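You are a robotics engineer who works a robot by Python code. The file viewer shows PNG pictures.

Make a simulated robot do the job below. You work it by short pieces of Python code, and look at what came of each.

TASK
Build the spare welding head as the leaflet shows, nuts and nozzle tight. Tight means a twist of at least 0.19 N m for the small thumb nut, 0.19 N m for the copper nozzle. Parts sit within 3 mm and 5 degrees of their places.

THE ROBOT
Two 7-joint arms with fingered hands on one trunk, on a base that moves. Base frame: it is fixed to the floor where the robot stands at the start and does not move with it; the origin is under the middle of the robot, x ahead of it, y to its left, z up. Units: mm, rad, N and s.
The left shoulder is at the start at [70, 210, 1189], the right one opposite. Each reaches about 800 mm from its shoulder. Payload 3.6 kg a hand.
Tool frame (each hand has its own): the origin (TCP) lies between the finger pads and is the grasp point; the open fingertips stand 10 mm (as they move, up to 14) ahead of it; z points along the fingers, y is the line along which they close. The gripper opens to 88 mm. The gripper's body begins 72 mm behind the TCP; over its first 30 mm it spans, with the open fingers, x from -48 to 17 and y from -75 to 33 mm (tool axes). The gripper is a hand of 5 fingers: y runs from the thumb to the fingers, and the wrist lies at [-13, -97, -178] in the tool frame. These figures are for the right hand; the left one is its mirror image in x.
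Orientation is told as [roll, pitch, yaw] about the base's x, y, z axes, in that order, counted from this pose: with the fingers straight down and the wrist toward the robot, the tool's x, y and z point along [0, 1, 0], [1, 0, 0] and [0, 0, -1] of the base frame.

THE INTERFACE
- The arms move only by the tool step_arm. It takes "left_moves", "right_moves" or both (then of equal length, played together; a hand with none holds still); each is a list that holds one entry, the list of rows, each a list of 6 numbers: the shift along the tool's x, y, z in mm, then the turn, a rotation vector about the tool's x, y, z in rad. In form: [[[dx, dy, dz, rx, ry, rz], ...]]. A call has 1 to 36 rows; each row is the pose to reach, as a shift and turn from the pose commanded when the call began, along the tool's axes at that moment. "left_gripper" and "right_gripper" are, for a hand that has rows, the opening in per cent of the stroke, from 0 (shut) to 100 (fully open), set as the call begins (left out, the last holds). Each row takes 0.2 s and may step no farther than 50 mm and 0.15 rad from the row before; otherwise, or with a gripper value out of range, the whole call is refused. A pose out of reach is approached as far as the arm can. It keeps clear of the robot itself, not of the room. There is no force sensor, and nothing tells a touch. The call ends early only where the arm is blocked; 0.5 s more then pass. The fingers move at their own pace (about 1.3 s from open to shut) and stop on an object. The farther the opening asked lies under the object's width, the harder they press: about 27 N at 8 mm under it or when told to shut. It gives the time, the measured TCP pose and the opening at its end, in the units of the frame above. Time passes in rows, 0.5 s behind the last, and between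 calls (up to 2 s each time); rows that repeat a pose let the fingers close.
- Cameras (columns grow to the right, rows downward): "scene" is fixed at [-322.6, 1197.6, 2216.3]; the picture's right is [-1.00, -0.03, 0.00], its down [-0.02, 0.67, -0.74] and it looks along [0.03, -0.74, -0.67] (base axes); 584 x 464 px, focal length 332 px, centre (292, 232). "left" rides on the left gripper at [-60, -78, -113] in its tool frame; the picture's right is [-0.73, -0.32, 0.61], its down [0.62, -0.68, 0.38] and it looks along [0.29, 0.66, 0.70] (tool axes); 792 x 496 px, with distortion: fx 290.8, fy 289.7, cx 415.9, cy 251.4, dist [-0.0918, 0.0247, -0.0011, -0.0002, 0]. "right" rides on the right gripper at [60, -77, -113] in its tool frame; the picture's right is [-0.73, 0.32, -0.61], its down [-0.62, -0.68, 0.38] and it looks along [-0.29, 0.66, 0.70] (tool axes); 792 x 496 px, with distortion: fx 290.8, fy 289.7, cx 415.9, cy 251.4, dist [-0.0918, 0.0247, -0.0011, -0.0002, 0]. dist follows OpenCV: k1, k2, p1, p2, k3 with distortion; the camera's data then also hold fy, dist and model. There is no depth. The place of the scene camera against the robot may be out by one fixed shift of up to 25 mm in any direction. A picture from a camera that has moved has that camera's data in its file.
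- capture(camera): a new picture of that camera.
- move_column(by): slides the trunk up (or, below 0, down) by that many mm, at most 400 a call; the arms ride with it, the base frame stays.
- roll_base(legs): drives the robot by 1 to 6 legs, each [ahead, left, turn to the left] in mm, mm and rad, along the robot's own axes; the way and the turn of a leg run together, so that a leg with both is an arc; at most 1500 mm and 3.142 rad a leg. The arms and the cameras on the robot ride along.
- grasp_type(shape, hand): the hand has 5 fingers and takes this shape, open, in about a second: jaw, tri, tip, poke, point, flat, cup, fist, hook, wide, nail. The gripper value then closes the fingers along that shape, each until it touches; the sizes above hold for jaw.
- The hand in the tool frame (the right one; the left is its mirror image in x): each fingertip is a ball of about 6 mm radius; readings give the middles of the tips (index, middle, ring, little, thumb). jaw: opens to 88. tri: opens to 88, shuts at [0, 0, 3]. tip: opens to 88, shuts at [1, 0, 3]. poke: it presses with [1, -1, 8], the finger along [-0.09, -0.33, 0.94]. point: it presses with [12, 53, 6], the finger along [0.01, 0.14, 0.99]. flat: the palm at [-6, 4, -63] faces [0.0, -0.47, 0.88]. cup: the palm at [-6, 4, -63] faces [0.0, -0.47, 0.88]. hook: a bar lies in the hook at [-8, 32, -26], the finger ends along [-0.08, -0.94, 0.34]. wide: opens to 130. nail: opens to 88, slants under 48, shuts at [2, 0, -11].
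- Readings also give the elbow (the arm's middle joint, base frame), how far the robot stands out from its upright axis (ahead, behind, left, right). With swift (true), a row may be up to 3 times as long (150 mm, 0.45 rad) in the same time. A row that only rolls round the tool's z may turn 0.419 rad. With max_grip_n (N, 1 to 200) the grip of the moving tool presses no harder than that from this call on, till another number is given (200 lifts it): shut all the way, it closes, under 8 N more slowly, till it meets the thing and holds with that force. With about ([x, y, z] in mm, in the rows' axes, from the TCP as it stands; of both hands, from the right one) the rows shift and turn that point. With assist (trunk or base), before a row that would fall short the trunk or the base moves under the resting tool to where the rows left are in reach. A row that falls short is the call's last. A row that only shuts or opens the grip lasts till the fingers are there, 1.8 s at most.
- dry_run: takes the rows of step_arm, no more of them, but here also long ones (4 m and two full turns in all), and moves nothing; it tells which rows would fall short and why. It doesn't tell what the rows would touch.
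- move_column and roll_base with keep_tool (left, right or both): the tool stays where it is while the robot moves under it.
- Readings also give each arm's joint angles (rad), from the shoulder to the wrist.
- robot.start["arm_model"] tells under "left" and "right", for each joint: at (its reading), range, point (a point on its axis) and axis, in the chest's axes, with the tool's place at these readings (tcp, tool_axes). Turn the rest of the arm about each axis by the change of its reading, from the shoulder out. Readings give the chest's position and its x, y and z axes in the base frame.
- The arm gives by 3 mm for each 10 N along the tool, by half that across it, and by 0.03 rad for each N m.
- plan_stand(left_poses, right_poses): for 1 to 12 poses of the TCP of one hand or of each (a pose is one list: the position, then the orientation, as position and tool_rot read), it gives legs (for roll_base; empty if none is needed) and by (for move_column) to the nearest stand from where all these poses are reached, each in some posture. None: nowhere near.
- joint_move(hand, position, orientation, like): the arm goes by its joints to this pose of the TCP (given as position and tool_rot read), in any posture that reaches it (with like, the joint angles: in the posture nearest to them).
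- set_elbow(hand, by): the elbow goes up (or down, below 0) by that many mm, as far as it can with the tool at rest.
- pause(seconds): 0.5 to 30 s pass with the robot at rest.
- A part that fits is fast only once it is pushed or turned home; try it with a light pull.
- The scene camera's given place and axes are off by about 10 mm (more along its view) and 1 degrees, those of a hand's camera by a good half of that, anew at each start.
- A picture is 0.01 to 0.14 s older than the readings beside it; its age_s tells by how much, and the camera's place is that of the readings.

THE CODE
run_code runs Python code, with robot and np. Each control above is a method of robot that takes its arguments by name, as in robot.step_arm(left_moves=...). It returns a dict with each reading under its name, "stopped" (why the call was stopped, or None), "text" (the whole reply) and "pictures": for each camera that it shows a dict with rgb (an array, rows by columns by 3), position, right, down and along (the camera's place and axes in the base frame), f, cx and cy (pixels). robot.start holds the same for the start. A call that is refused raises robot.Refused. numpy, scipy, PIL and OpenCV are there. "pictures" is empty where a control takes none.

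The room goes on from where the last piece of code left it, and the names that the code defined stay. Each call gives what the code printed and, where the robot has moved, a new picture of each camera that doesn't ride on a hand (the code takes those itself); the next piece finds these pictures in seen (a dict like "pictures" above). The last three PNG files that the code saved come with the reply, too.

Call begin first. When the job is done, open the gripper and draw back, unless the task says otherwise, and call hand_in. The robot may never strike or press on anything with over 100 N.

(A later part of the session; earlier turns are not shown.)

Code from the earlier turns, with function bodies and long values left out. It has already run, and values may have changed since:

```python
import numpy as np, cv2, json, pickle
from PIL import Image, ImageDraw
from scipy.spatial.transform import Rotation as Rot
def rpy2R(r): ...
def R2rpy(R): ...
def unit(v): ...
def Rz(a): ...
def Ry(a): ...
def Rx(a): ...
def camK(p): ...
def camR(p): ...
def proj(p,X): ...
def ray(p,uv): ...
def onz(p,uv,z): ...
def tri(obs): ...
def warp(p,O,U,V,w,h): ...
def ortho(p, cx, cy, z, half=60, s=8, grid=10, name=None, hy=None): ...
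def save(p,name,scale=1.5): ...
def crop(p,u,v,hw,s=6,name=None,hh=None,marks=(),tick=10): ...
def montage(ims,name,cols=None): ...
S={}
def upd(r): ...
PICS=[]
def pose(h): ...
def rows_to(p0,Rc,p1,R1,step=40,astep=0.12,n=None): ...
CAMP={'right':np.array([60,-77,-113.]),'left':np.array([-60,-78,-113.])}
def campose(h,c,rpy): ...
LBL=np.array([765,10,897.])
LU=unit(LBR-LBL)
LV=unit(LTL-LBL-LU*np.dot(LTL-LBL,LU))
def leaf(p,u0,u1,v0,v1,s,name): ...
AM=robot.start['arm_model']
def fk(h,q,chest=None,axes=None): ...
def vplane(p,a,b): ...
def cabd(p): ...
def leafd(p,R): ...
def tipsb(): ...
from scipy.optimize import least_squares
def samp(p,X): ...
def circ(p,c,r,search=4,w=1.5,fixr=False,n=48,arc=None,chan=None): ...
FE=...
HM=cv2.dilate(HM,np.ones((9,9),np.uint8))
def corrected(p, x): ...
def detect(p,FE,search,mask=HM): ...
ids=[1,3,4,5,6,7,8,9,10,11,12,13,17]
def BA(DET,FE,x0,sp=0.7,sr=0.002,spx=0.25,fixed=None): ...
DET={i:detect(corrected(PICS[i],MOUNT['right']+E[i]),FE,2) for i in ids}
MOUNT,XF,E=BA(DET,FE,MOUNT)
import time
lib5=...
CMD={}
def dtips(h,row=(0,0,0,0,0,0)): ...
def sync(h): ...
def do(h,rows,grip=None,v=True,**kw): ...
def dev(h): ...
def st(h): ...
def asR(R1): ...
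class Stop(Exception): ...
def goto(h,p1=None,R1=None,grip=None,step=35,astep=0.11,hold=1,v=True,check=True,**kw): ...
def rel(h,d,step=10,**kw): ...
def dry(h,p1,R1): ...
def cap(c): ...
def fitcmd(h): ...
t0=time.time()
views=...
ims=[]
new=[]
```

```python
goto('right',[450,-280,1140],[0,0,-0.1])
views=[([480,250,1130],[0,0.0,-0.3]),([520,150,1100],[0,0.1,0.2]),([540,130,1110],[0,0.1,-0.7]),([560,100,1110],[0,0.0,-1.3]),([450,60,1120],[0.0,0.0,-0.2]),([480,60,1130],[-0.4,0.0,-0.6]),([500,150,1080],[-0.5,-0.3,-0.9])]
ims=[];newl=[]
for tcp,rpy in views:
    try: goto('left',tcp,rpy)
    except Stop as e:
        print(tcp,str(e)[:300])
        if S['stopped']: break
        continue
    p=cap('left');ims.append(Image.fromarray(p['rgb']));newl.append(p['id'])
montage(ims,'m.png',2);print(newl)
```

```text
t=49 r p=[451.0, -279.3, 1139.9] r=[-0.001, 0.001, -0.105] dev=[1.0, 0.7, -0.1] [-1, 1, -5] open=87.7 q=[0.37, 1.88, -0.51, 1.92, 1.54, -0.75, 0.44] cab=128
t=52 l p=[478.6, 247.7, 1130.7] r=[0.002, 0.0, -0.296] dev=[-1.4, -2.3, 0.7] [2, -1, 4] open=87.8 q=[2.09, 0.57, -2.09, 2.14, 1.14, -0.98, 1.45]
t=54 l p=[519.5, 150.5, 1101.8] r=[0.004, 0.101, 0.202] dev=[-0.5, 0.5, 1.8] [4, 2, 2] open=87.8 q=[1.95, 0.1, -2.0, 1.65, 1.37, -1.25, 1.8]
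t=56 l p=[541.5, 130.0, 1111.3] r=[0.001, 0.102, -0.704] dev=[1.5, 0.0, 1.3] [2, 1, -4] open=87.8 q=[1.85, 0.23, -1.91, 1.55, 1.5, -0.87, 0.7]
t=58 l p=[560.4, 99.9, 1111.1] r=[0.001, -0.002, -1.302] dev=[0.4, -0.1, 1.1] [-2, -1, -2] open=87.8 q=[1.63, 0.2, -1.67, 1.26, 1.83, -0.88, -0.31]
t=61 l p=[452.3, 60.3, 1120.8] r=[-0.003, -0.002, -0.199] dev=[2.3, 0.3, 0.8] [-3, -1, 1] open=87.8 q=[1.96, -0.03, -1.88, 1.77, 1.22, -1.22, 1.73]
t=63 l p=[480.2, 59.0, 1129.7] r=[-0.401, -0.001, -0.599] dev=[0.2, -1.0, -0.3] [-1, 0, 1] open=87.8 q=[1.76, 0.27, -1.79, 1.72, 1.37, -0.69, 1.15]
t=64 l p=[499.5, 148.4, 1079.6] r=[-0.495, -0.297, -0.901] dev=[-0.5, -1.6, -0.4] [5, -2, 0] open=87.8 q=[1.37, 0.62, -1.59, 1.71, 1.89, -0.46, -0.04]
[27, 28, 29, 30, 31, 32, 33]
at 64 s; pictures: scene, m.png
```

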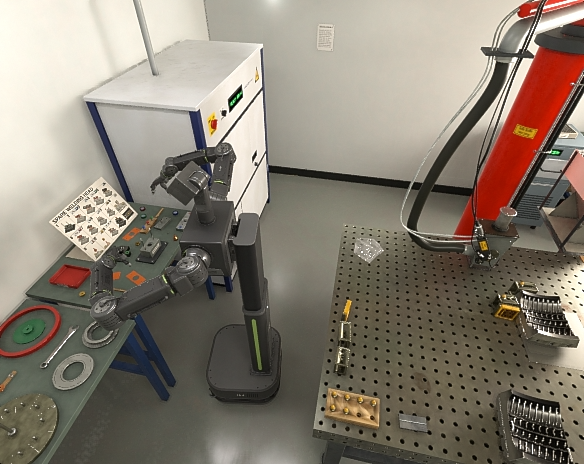

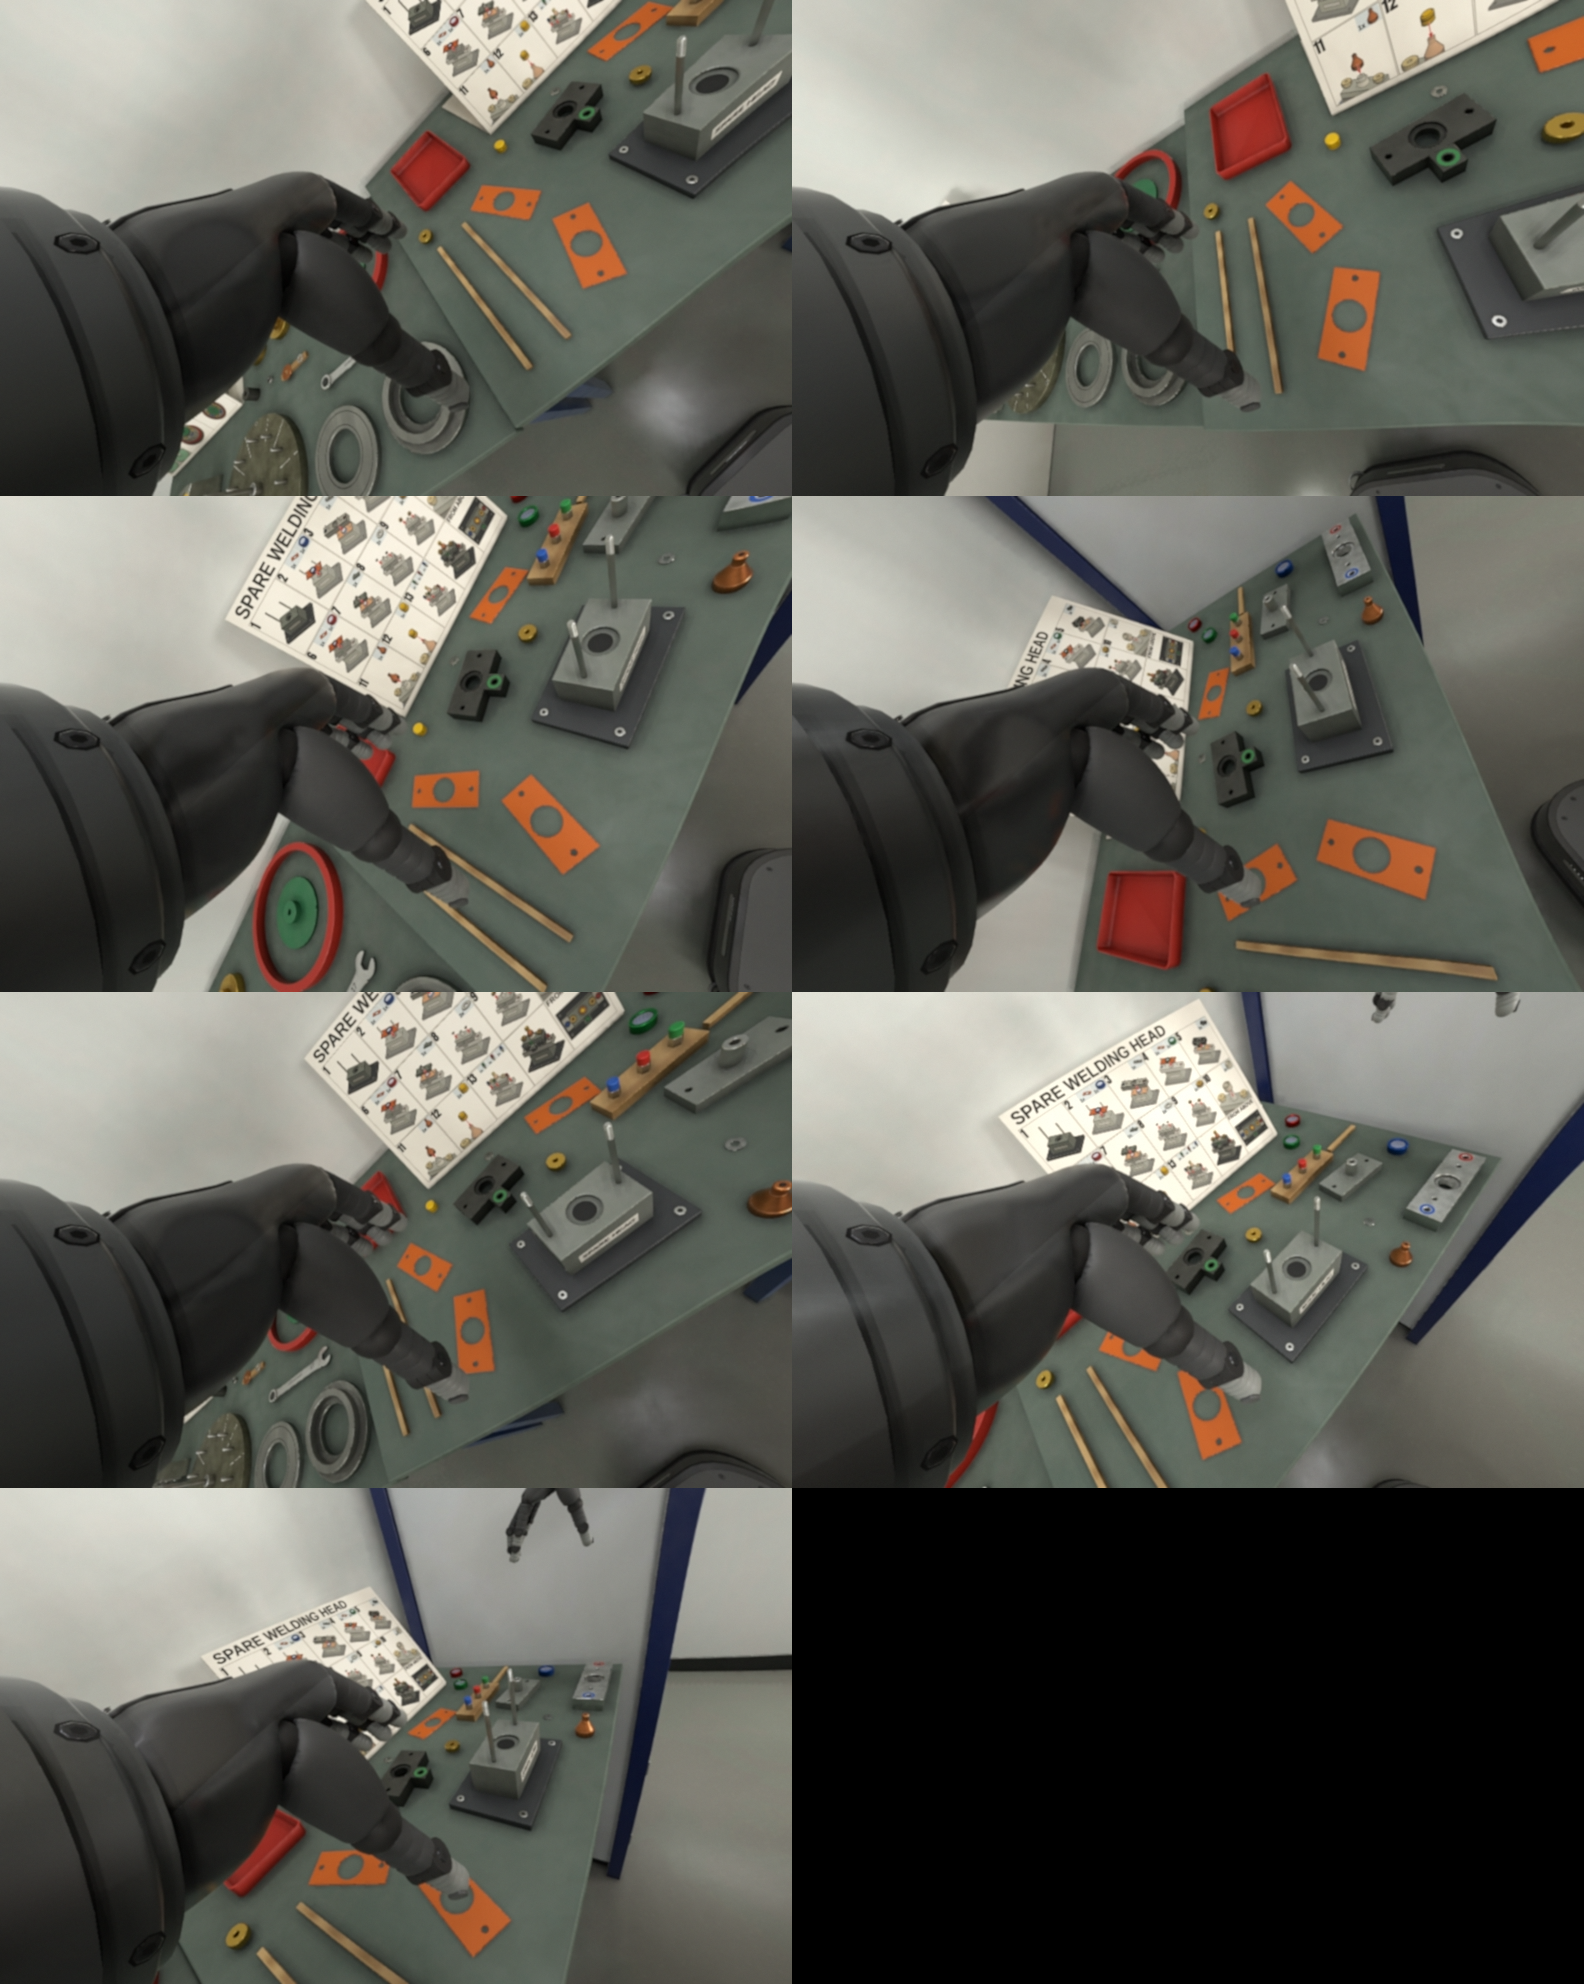

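```python
HML=np.zeros((496,792),np.uint8)
cv2.fillPoly(HML,[np.array([(0,185),(100,205),(230,188),(305,168),(335,180),(405,215),(408,245),(372,270),(392,320),(450,352),(470,400),(455,415),(405,390),(280,322),(185,410),(180,496),(0,496)],np.int32)],1)
HML=cv2.dilate(HML,np.ones((9,9),np.uint8))
MASK={'right':HM,'left':HML}
FE['bore']=(504,-76,935,12.3,[1,1,1]); FE['nut2']=(748,232,894,12.2,[-1,-1,1])
idr=ids+new; idl=[0,2]+newl
MOUNT['left']=np.zeros(6)
DET={i:detect(corrected(PICS[i],MOUNT[PICS[i]['cam']]),FE,4 if i in idr else 9,MASK[PICS[i]['cam']]) for i in idr+idl}
print({i:len(DET[i]) for i in DET}); print([i for i in DET if 'bore' in DET[i]],[i for i in DET if 'nut2' in DET[i]])
MOUNT,XF,E=BA(DET,FE,MOUNT,sp=0.5,sr=0.0012,spx=0.15)
for k in XF: FE[k]=tuple(XF[k])+FE[k][3:]
DET={i:detect(corrected(PICS[i],MOUNT[PICS[i]['cam']]+E[i]),FE,1.5,MASK[PICS[i]['cam']]) for i in idr+idl}
MOUNT,XF,E=BA(DET,FE,MOUNT,sp=0.5,sr=0.0012,spx=0.15)
for k in XF: 
    FE[k]=tuple(XF[k])+FE[k][3:]; print(k,XF[k],np.round(np.mean([DET[i][k]['r'] for i in DET if k in DET[i]]),2),sum(k in DET[i] for i in DET))
for i in E: print(i,E[i][:3]*1e3,E[i][3:])
```

```text
{1: 20, 3: 10, 4: 13, 5: 5, 6: 3, 7: 7, 8: 15, 9: 13, 10: 18, 11: 13, 12: 17, 13: 16, 17: 16, 21: 19, 22: 23, 23: 17, 24: 16, 25: 15, 26: 16, 0: 17, 2: 10, 27: 15, 28: 11, 29: 17, 30: 16, 31: 17, 32: 14, 33: 11}
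[1, 4, 9, 10, 11, 12, 13, 17, 21, 22, 23, 24, 25, 26, 0, 27, 29, 30, 31, 32, 33] [21, 22, 23, 0, 2, 27, 32, 33]
rms px 0.15934645812440296 med 0.04375455959521446
left mount mrad [ -6.72  -2.96 -10.76] mm [ 2.1   2.71 -1.73] sd [0.82 0.75 0.82] [0.45 0.43 0.47]
right mount mrad [-5.15  1.9   5.02] mm [2.06 1.9  6.41] sd [0.67 0.67 0.74] [0.37 0.35 0.41]
E rms [1.12 0.74 0.98] [0.58 0.37 0.45]
rms px 0.0802702842997692 med 0.04084429287232184
left mount mrad [ -6.86  -2.91 -10.96] mm [ 2.11  2.75 -1.69] sd [0.81 0.74 0.82] [0.46 0.43 0.47]
right mount mrad [-5.02  1.91  4.81] mm [2.02 1.94 6.45] sd [0.67 0.67 0.73] [0.37 0.35 0.42]
E rms [1.11 0.72 0.97] [0.57 0.37 0.46]
gA [526.71 113.3  881.08] 17.59 15
gA1 [561.79  90.2  881.03] 3.12 18
gA2 [491.68 136.43 881.04] 3.1 16
gB [667.39 112.53 881.24] 17.49 18
gB1 [707.55 124.62 881.22] 3.23 16
gB2 [627.28 100.47 881.15] 3.18 19
gC [ 679.56 -217.87  880.51] 17.39 22
gC1 [ 695.65 -179.17  880.65] 3.22 21
gC2 [ 663.65 -256.74  880.33] 3.24 19
s1 [557.51 -11.61 892.79] 4.91 16
s2 [474.7    2.83 892.69] 4.79 22
s3 [ 450.02 -139.05  892.37] 4.85 19
s4 [ 532.87 -153.43  892.38] 4.79 14
w1 [ 461.13 -232.08  880.39] 7.8 10
w2 [723.78 -94.74 880.93] 7.67 11
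nut1 [ 607.58 -130.07  892.28] 12.35 22
pblue [ 394.71 -264.15  903.  ] 9.72 6
pred [ 369.35 -396.08  902.75] 9.93 3
pgreen [628.82 -45.15 903.67] 10.21 23
tp1 [ 533.59 -272.23  894.29] 3.16 19
tp2 [ 507.41 -352.29  894.39] 3.24 11
lb [ 472.98 -417.3   890.35] 11.5 6
lg [ 664.35 -377.17  890.87] 11.26 13
lr [ 697.66 -450.49  890.51] 11.33 9
bore [503.93 -75.35 937.41] 11.76 21
nut2 [746.87 230.66 893.01] 12.48 9
1 [-0.04  0.15  0.59] [-0.68 -0.42 -0.23]
3 [-0.05  0.64  0.16] [-0.01 -0.54  0.47]
4 [ 1.44 -0.72 -0.49] [-1.   -0.79 -0.12]
5 [ 0.04 -0.64 -1.91] [ 0.37  0.52 -0.4 ]
6 [-0.12  0.34 -0.07] [0.14 0.08 0.14]
7 [ 0.17  0.13 -0.34] [-0.07 -0.1  -0.35]
8 [ 0.11 -0.39  0.22] [ 0.29 -0.46  0.79]
9 [ 0.74 -0.15  0.  ] [-0.11 -0.67  0.15]
10 [ 1.69 -1.18 -0.24] [ 0.43  0.36 -0.1 ]
11 [0.04 1.46 0.65] [1.1  0.3  0.24]
12 [ 0.51 -0.33 -0.25] [ 0.35  0.22 -0.8 ]
13 [-0.99  0.66  0.37] [-1.01 -0.34 -0.25]
17 [-0.31 -0.09  1.82] [-0.33 -0.09 -0.27]
21 [-0.86 -0.2  -0.61] [1.3  0.49 0.15]
22 [-0.51 -1.32 -1.02] [-0.74  0.52  0.62]
23 [-2.86  1.31  1.38] [-0.29  0.2   0.09]
24 [ 3.38 -0.64 -1.95] [ 0.06  0.29 -0.44]
25 [-0.28  0.48  1.06] [ 0.   -0.11  0.42]
26 [-1.57  0.56  0.39] [ 0.28  0.35 -0.02]
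0 [0.23 0.42 0.14] [-0.21  0.09 -0.38]
2 [0.58 0.42 0.99] [ 0.61  0.2  -0.04]
27 [ 0.01 -0.51 -0.62] [-0.42  0.57 -0.39]
28 [ 0.78 -0.3   0.2 ] [ 0.43 -0.32  0.81]
29 [-1.72 -1.41 -1.68] [-1.   -0.1   0.28]
30 [0.43 1.12 0.02] [-0.13 -0.3   1.  ]
31 [-0.05 -0.24 -1.61] [0.39 0.02 0.15]
32 [-0.5   0.53  0.79] [ 0.56  0.19 -0.9 ]
33 [-0.09 -0.14  1.37] [-0.35 -0.31 -0.35]
at 64 s; pictures: none, as the robot has not moved
```

```python
CP={i:corrected(PICS[i],MOUNT[PICS[i]['cam']]+E[i]) for i in E}
C0=np.array([503.85,-75.33,0]); YAW0=-0.1722
UL=np.array([-np.sin(YAW0),np.cos(YAW0),0]); UF=np.array([np.cos(YAW0),np.sin(YAW0),0]); EZ=np.array([0,0,1.])
SL=C0+42*UL; SR=C0-42*UL
def side(p,c,z0,z1,hw=15,s=12,name=None,grid=5,u=None):
    c=np.array([c[0],c[1],0.]); d=c-p['position']; d[2]=0; d=unit(d); 
    u=np.array([d[1],-d[0],0]) if u is None else np.array(u,float)
    w=int(2*hw*s);h=int((z1-z0)*s)
    im=Image.fromarray(warp(p,c-u*hw+EZ*z1,u/s,-EZ/s,w,h)); dr=ImageDraw.Draw(im,'RGBA')
    for z in range(int(np.ceil(z0/grid))*grid,int(z1)+1,grid):
        r=(z1-z)*s; dr.line([(0,r),(w,r)],fill=(0,255,255,45)); dr.text((2,r+1),str(z),fill=(255,255,0,255))
    for k in range(-int(hw//grid),int(hw//grid)+1):
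        x=(hw+k*grid)*s; dr.line([(x,0),(x,h)],fill=(255,0,255,110) if k==0 else (0,255,255,45))
    el=np.degrees(np.arctan2(p['position'][2]-(z0+z1)/2,np.linalg.norm((c-p['position'])[:2])))
    dr.text((30,2),f"#{p['id']} el{el:.0f} az{np.degrees(np.arctan2(d[1],d[0])):.0f}",fill=(255,255,0,255))
    if name: im.save(name)
    return im
montage([side(CP[i],SL,995,1040,hw=10) for i in (1,10,21,22,24,25,27,33)]+[side(CP[i],SR,995,1040,hw=10) for i in (9,10,12,21,24,25,29,33)],'m.png',8)
montage([side(CP[i],C0-30*UF,875,960,hw=95,s=4,u=-UL) for i in (1,10,25,27)],'m2.png',2)
montage([ortho(CP[i],504,-75,z,half=40,hy=60,s=6) for i,z in ((11,942),(26,942),(24,942),(10,942))],'m3.png',2)
```

```text
at 64 s; pictures: m.png, m2.png, m3.png
```

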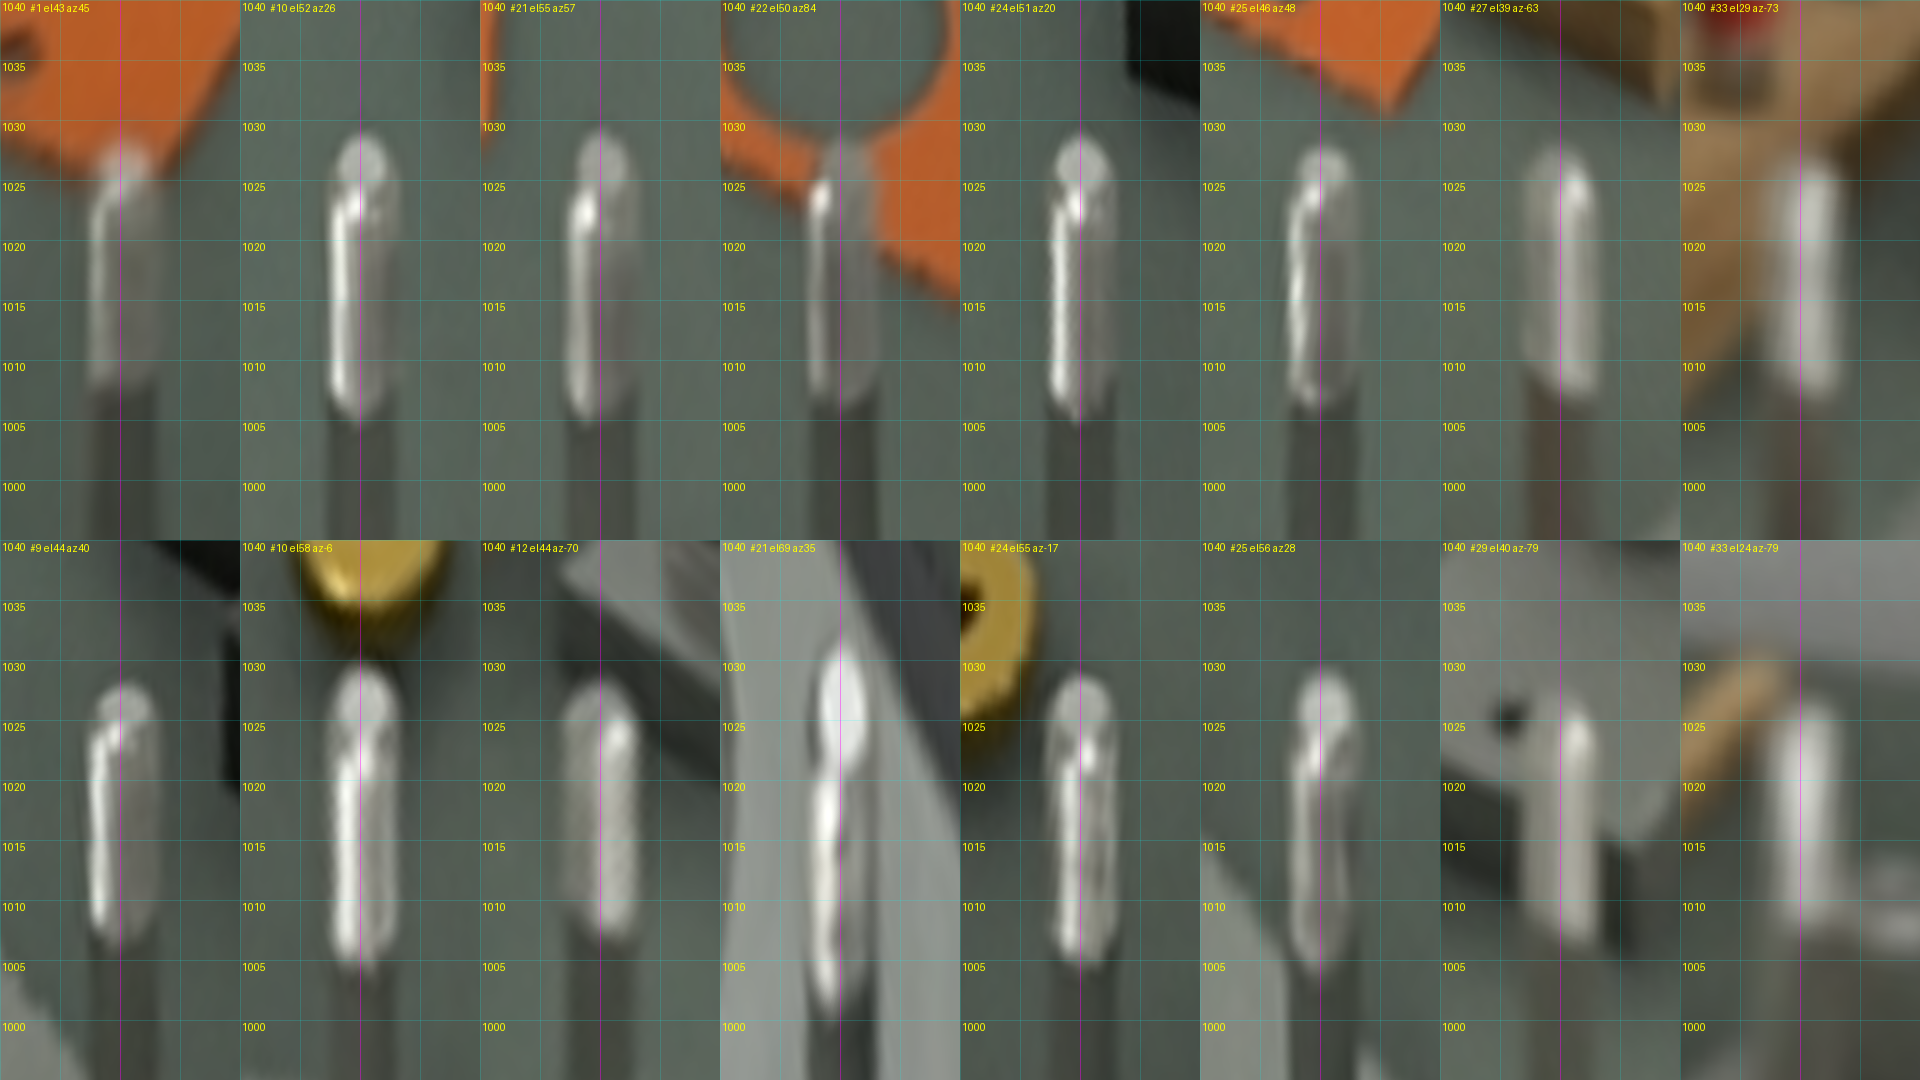

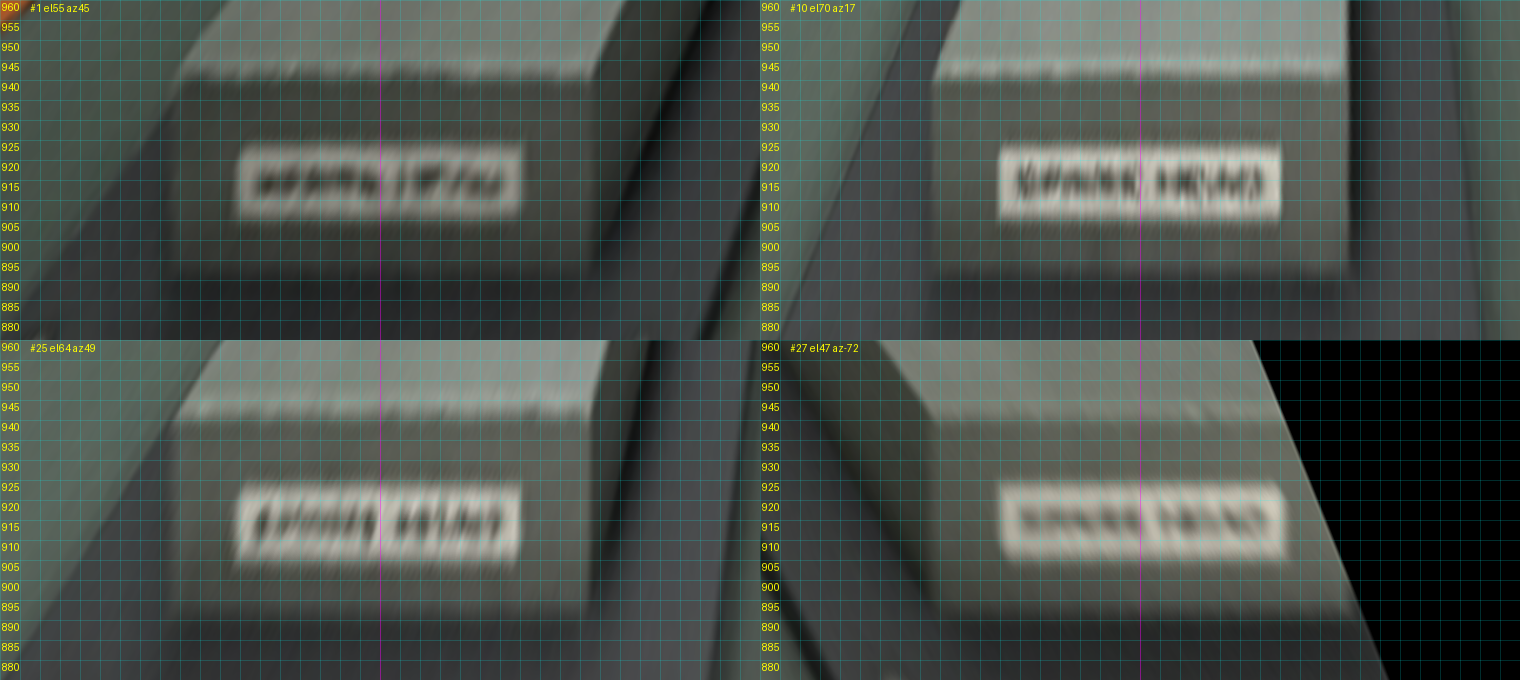

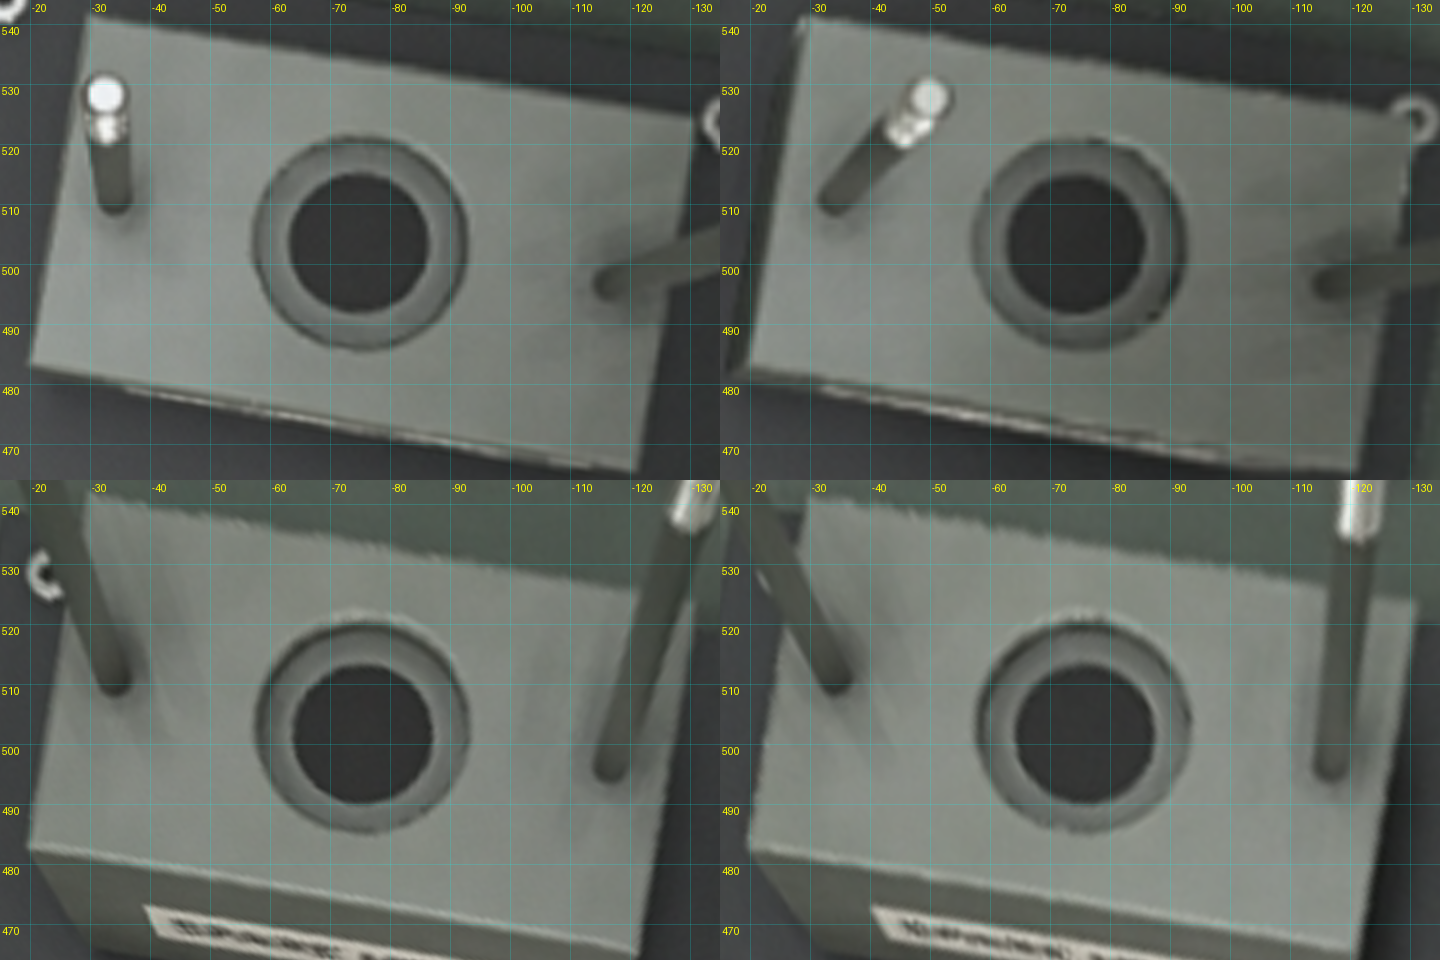

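```python
def shape(h,s):
    r=upd(robot.grasp_type(shape=s,hand=h)); return r
def grip(h,g,n=2,v=True,**kw):
    r=do(h,[[0]*6]*n,g,v=False,**kw)
    if v: print('open',S[h+'_opening'],S[h+'_fingertips'],'dev',np.round(dev(h)[0],1))
    return r
goto('left',[520,200,1130],[-0.75,-0.2,-1.2])
shape('right','nail')
goto('right',[470,-60,1090],[0,0,-0.17])
ims=[]
for g in (100,66,54,30,18,0):
    grip('right',g,max_grip_n=5)
    pl=cap('left');pr=cap('right')
    uv=proj(pl,CMD['right'][0]+[0,0,40])[0]
    if g in (66,54,18): ims+= [crop(pl,uv[0],uv[1],110,s=2.5,tick=0),crop(pr,440,330,110,s=2.5,tick=0)]
montage(ims[0::2]+ims[1::2],'m.png',3); save(pl,'left.png')
```

```text
t=66 l p=[521.1, 200.5, 1130.9] r=[-0.751, -0.203, -1.2] dev=[1.1, 0.5, 0.9] [-3, 0, 0] open=87.8 q=[1.32, 0.47, -1.31, 1.17, 2.37, -1.25, -0.51]
t=69 r p=[469.5, -57.8, 1091.4] r=[0.001, 0.005, -0.171] dev=[-0.5, 2.2, 1.4] [2, 5, -1] open=86.7 q=[1.27, 1.22, -1.29, 2.28, 0.88, -1.42, 1.25] cab=174
open 86.7 [[1.2, 48.9, 2.2], [-7.4, -2.6, -39.3], [-21.2, -6.0, -46.0], [-30.4, -7.0, -52.3], [0.5, -50.3, 0.9]] dev [-0.2  2.2  1.2]
open 58.4 [[0.1, 35.3, -5.1], [-7.4, -2.6, -39.3], [-21.0, -6.1, -46.8], [-30.7, -5.9, -51.9], [0.4, -35.9, -4.9]] dev [-0.2  2.2  1.1]
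open 47.7 [[-0.4, 28.6, -11.3], [-8.0, -2.9, -40.4], [-21.0, -5.5, -46.1], [-30.2, -6.3, -51.9], [-0.6, -29.9, -11.2]] dev [-0.2  2.2  1.1]
open 26.6 [[0.7, 18.8, -10.6], [-7.1, -2.8, -39.4], [-20.9, -6.2, -47.3], [-31.1, -6.1, -52.4], [0.9, -19.7, -11.8]] dev [-0.2  2.2  1.1]
open 16.0 [[1.5, 13.3, -11.0], [-6.7, -2.7, -39.8], [-21.1, -5.3, -46.7], [-30.9, -6.5, -51.8], [2.3, -14.9, -11.4]] dev [-0.2  2.2  1.1]
open 0.0 [[4.6, 2.3, -10.9], [-7.4, -3.4, -43.2], [-21.1, -6.2, -49.4], [-30.3, -6.8, -54.4], [1.7, -6.0, -12.8]] dev [-0.2  2.2  1.1]
at 76 s; pictures: scene, m.png, left.png
```

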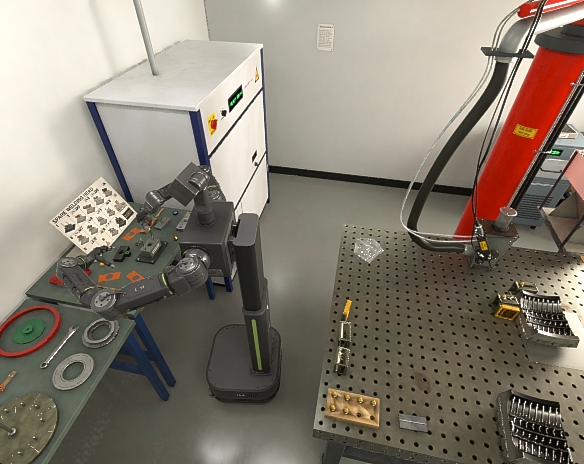

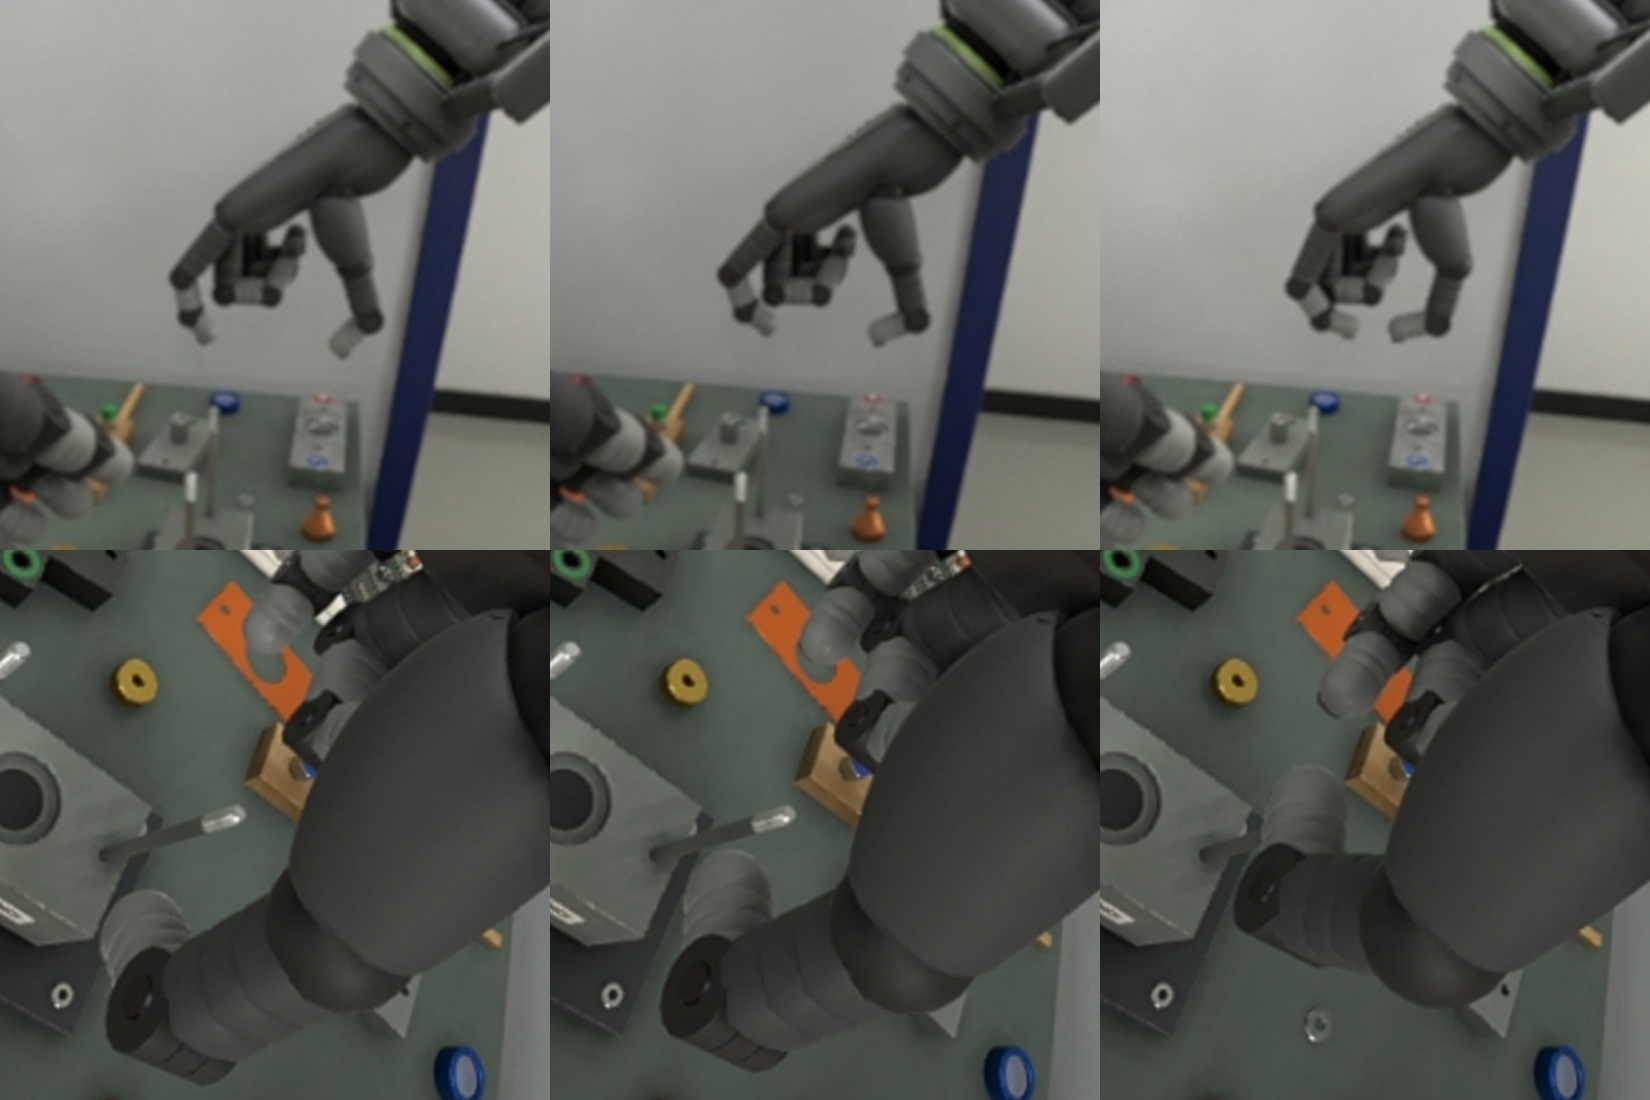

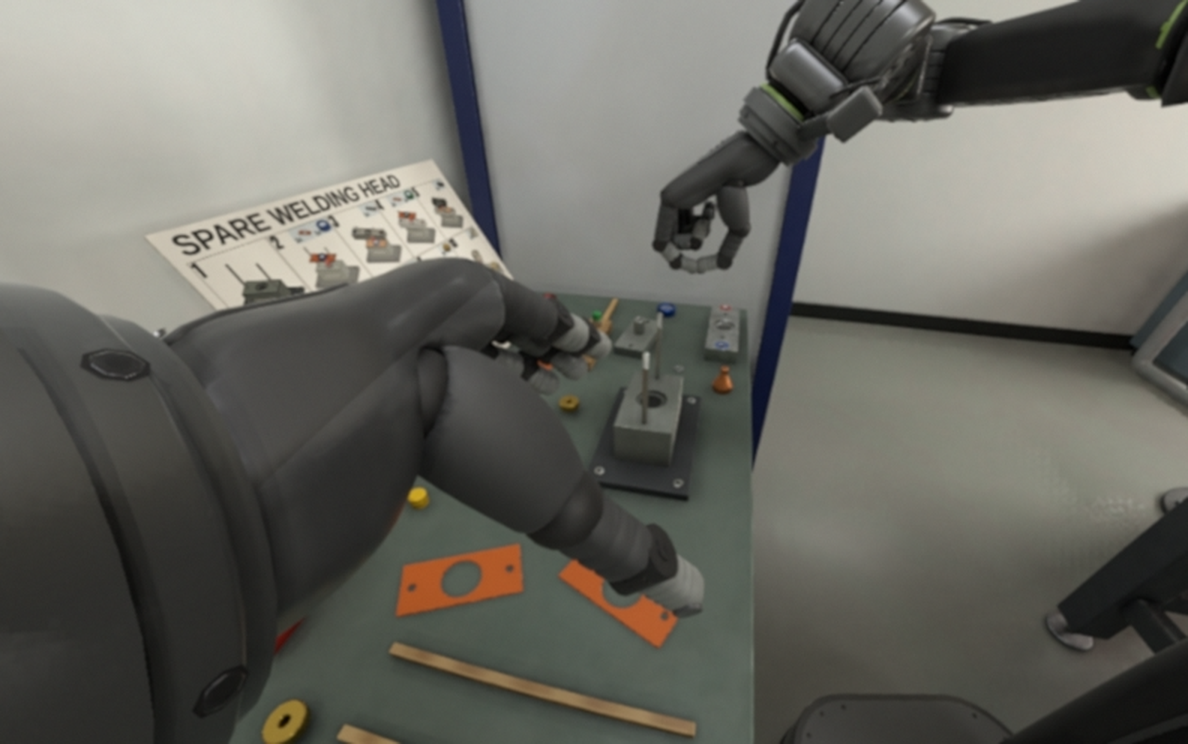

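```python
lib6=r'''
def handpts(h,p,R,tips=None):
    # spheres (centre, radius) that cover the hand roughly
    m=np.array([1,1,1.]) if h=='right' else np.array([-1,1,1.])
    t=np.array(S[h+'_fingertips'] if tips is None else tips,float)*m
    L=[]
    for i,x in enumerate((8,-7,-22,-36)):
        k=np.array([x,27,-56.]); 
        mid=(k+t[i])/2+np.array([0,14,4.]) if t[i][2]>-30 else np.array([x,22,-24.])
        L+=[(*t[i],7),(*k,12),(*mid,9),(*((mid+t[i])/2),8),(*((mid+k)/2),9),(x,0,-76,14),(x*0.8-3,-28,-96,18)]
    b=np.array([5,-22,-65.]); mid=(b+t[4])/2+np.array([0,-12,6.])
    L+=[(*t[4],7),(*b,16),(*mid,12),(*((mid+t[4])/2+[0,-5,3]),9)]
    L+=[(-13,-58,-126,44),(-13,-97,-178,58),(60,-82,-120,24)]
    L=np.array(L,float); return (L[:,:3]*m)@R.T+p, L[:,3]
def clear2(A,B):
    d=np.linalg.norm(A[0][:,None]-B[0][None],axis=2)-A[1][:,None]-B[1][None]; return d.min()
def studpts():
    P=np.array([s+EZ*z for s in (SL,SR) for z in np.arange(945,1026,5.)]+[SL+EZ*1023,SR+EZ*1023]); return P,np.full(len(P),3.)
def leafpts():
    P=np.array([LBL+LU*u+LV*v for u in np.arange(0,421,15.) for v in np.arange(0,301,15.)]); return P,np.full(len(P),3.)
CAMAX={'right':np.array([[-0.73,0.32,-0.61],[-0.62,-0.68,0.38],[-0.29,0.66,0.70]]),'left':np.array([[-0.73,-0.32,0.61],[0.62,-0.68,0.38],[0.29,0.66,0.70]])}
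def vcam(h,p,R):
    A=CAMAX[h]@R.T
    return dict(position=p+R@CAMP[h],right=A[0],down=A[1],along=A[2],f=290.8,fy=289.7,cx=415.9,cy=251.4,dist=np.array([-0.0918,0.0247,-0.0011,-0.0002,0]))
'''
open('lib6.py','w').write(lib6);exec(lib6)
def orthoR(p,c,yaw,hx,hy,s=8,grid=10,name=None):
    f=np.array([np.cos(yaw),np.sin(yaw),0]);l=np.array([-np.sin(yaw),np.cos(yaw),0]);w=int(2*hy*s);h=int(2*hx*s)
    im=Image.fromarray(warp(p,np.array(c)+f*hx+l*hy,-l/s,-f/s,w,h));d=ImageDraw.Draw(im,'RGBA')
    if grid:
        for k in range(-int(hx//grid),int(hx//grid)+1):
            r=(hx-k*grid)*s;d.line([(0,r),(w,r)],fill=(255,0,255,90) if k==0 else (0,255,255,50));d.text((2,r+1),str(k*grid),fill=(255,255,0,255))
        for k in range(-int(hy//grid),int(hy//grid)+1):
            r=(hy-k*grid)*s;d.line([(r,0),(r,h)],fill=(255,0,255,90) if k==0 else (0,255,255,50));d.text((r+2,1),str(k*grid),fill=(255,255,0,255))
    if name: im.save(name)
    return im
def yawof(a,b): d=np.array(a)-np.array(b); return float(np.arctan2(-d[0],d[1]))
yA=yawof(XF['gA2'],XF['gA1']);yB=yawof(XF['gB1'],XF['gB2']);yC=yawof(XF['gC1'],XF['gC2']);print(yA,yB,yC)
montage([orthoR(CP[26],XF['gA'],yA,30,58,s=8,grid=5),orthoR(CP[12],XF['gB'],yB,30,58,s=8,grid=5),orthoR(CP[7],XF['gC'],yC,30,58,s=8,grid=5),orthoR(CP[5],XF['gC'],yC,30,58,s=8,grid=5)],'m.png',2)
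# refit leaflet plane with calibrated cameras
def T(i,u,v): return (CP[i],np.array([u,v])/1.5)
print(tri([T(0,714,308),T(1,391,115),T(3,83,198),T(4,352,333)]),tri([T(0,1089,68),T(1,593,337),T(3,540,482),T(6,425,544)]),tri([T(0,556,95),T(4,551,80)]),tri([T(1,759,196),T(3,718,255),T(6,620,133)]))
```

```text
0.9878126671996699 -1.2784631308589778 -0.39130940540444703
(array([782.44,  11.41, 884.5 ]), [2.27, 1.28, 1.32, 1.27]) (array([ 709.18, -400.71,  884.56]), [1.25, 0.86, 1.22, 0.93]) (array([ 919.96,  -14.04, 1145.44]), [0.24, 0.24]) (array([ 862.16, -431.  , 1143.89]), [0.48, 1.6, 1.48])
at 76 s; pictures: m.png
```

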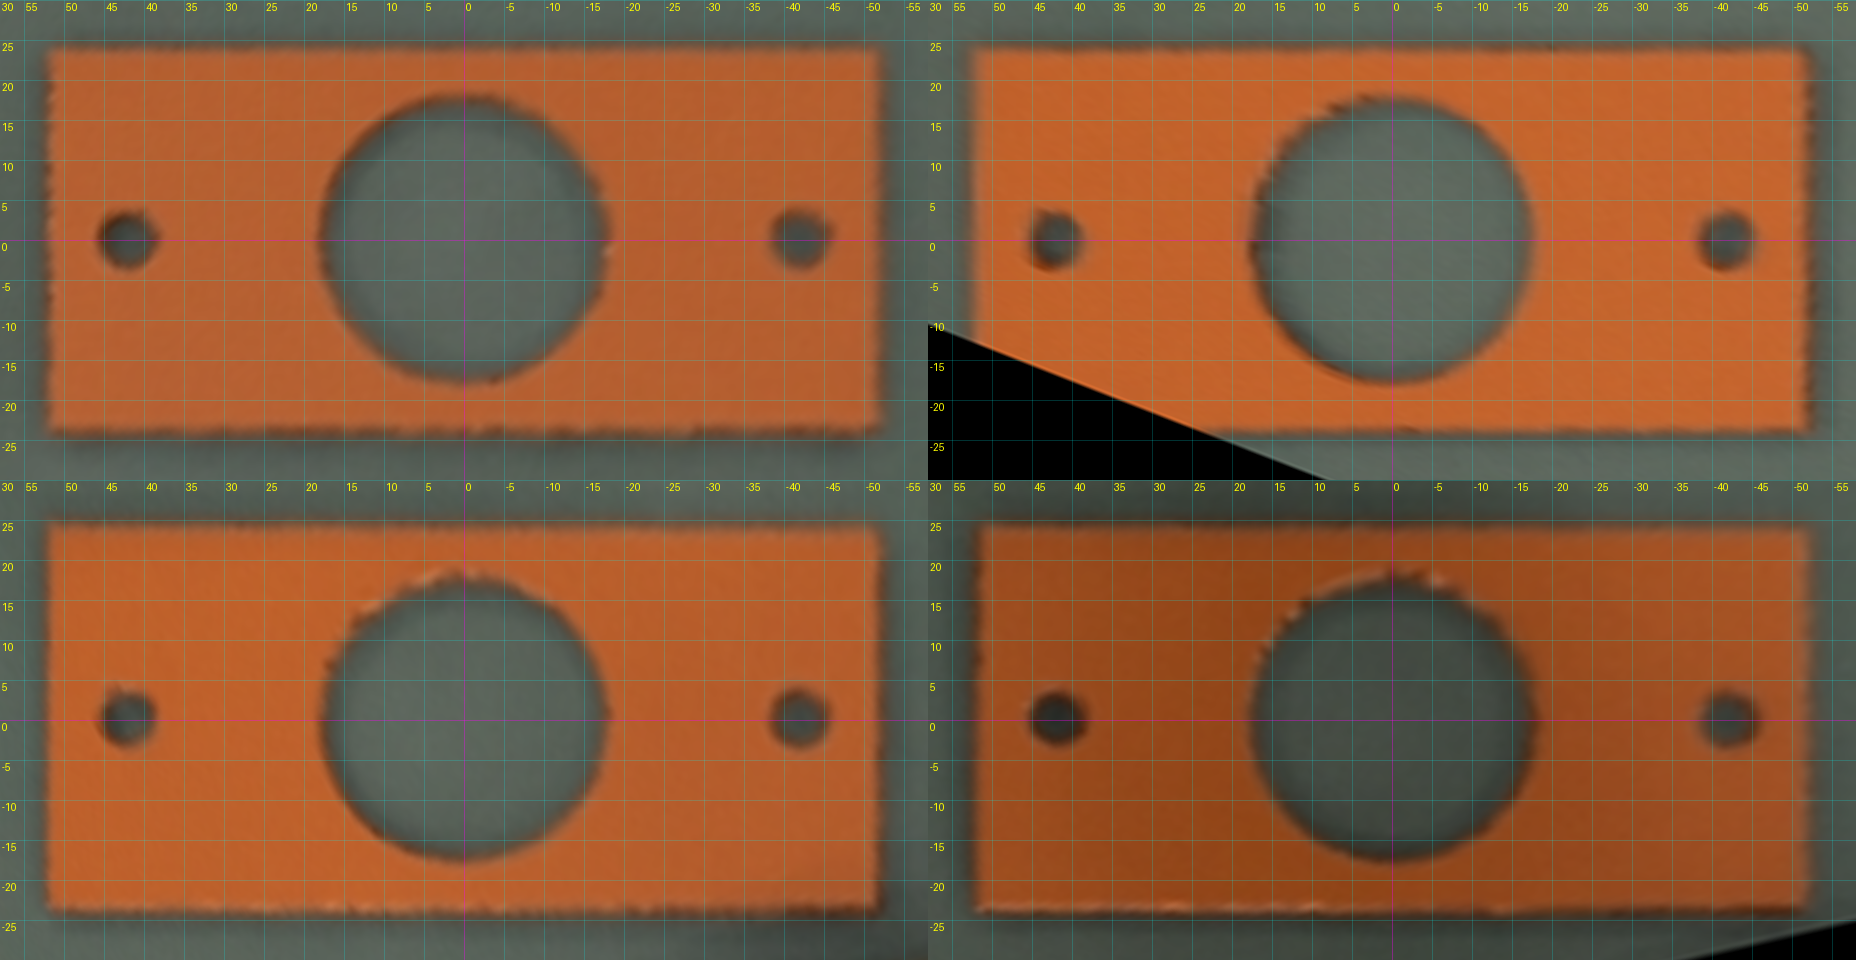

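```python
LBL=np.array([782,11,884.]);LBR=np.array([709,-401,884.]);LTL=np.array([925,-15,1145.])
LU=unit(LBR-LBL);LV=unit(LTL-LBL-LU*np.dot(LTL-LBL,LU));LN=np.cross(LU,LV)
lib7=r'''
from scipy.optimize import minimize
QR={h:np.array(AM[h]['range']) for h in AM}
def ik(h,p,R,q0=None,chest=None,axes=None,wq=0.3,margin=0.04):
    q0=np.array(S[h+'_joint angles'] if q0 is None else q0); lo=QR[h][:,0]+margin; hi=QR[h][:,1]-margin
    def f(q):
        t,T,P=fk(h,q,chest,axes); return np.r_[t-p,200*Rot.from_matrix(T.T@R).as_rotvec(),wq*(q-q0)]
    s=least_squares(f,np.clip(q0,lo+1e-3,hi-1e-3),bounds=(lo,hi),max_nfev=40)
    return s.x,float(np.linalg.norm(s.fun[:6]))
def lookat(h,target,campos,uv,spin):
    # tool pose with the camera at campos that sees target at pixel uv; spin about the line of sight
    v=vcam(h,np.zeros(3),np.eye(3)); d=ray(v,uv); w=unit(np.array(target)-campos)
    def frame(a,up):
        b=unit(np.cross(up,a)); return np.array([a,b,np.cross(a,b)]).T
    R=Rot.from_rotvec(w*spin).as_matrix()@frame(w,[0,0,1.])@frame(d,[0,0,-1.]).T
    u,s_,vt=np.linalg.svd(R);R=u@vt
    return np.array(campos)-R@CAMP[h],R
'''
open('lib7.py','w').write(lib7);exec(lib7)
tgt=CMD['right'][0]+[0,0,8]
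A=handpts('right',*CMD['right'])
for uv in [(560,80),(620,130),(660,200),(680,280)]:
  for spin in (-0.4,0,0.4):
    p,R=lookat('left',tgt,tgt+UL*135,uv,spin)
    B=handpts('left',p,R); q,e=ik('left',p,R)
    print(uv,spin,p,R2rpy(R),round(clear2(A,B)),round(clear2(B,studpts())),round(B[0][:,2].min()),round(e,1))
```

```text
(560, 80) -0.4 [ 531.78  -36.63 1003.45] [-0.69 -0.32 -1.01] 72 28 987 0.0
(560, 80) 0 [ 563.63  -42.17 1033.05] [-0.34 -0.57 -1.17] 60 37 1005 0.0
(560, 80) 0.4 [ 581.61  -45.3  1072.91] [ 0.12 -0.74 -1.45] 49 61 1038 0.0
(620, 130) -0.4 [ 540.01  -39.03 1010.22] [-0.86 -0.33 -0.78] 82 19 993 0.0
(620, 130) 0 [ 568.6   -44.   1042.61] [-0.57 -0.64 -0.92] 71 29 1011 0.0
(620, 130) 0.4 [ 582.51  -46.42 1083.75] [-0.14 -0.9  -1.23] 59 55 1043 0.0
(660, 200) -0.4 [ 546.33  -42.81 1019.2 ] [-1.06 -0.31 -0.57] 90 7 1003 0.0
(660, 200) 0 [ 570.94  -47.09 1053.55] [-0.86 -0.67 -0.66] 81 20 1021 0.0
(660, 200) 0.4 [ 580.43  -48.74 1094.93] [-0.51 -1.   -0.93] 68 48 1052 0.0
(680, 280) -0.4 [ 550.48  -45.91 1027.12] [-1.26 -0.23 -0.38] 79 -1 1009 0.0
(680, 280) 0 [ 571.69  -49.6  1062.65] [-1.17 -0.62 -0.42] 76 13 1033 0.0
(680, 280) 0.4 [ 577.6   -50.63 1103.77] [-0.99 -1.01 -0.55] 65 43 1061 0.0
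at 76 s; pictures: none, as the robot has not moved
```

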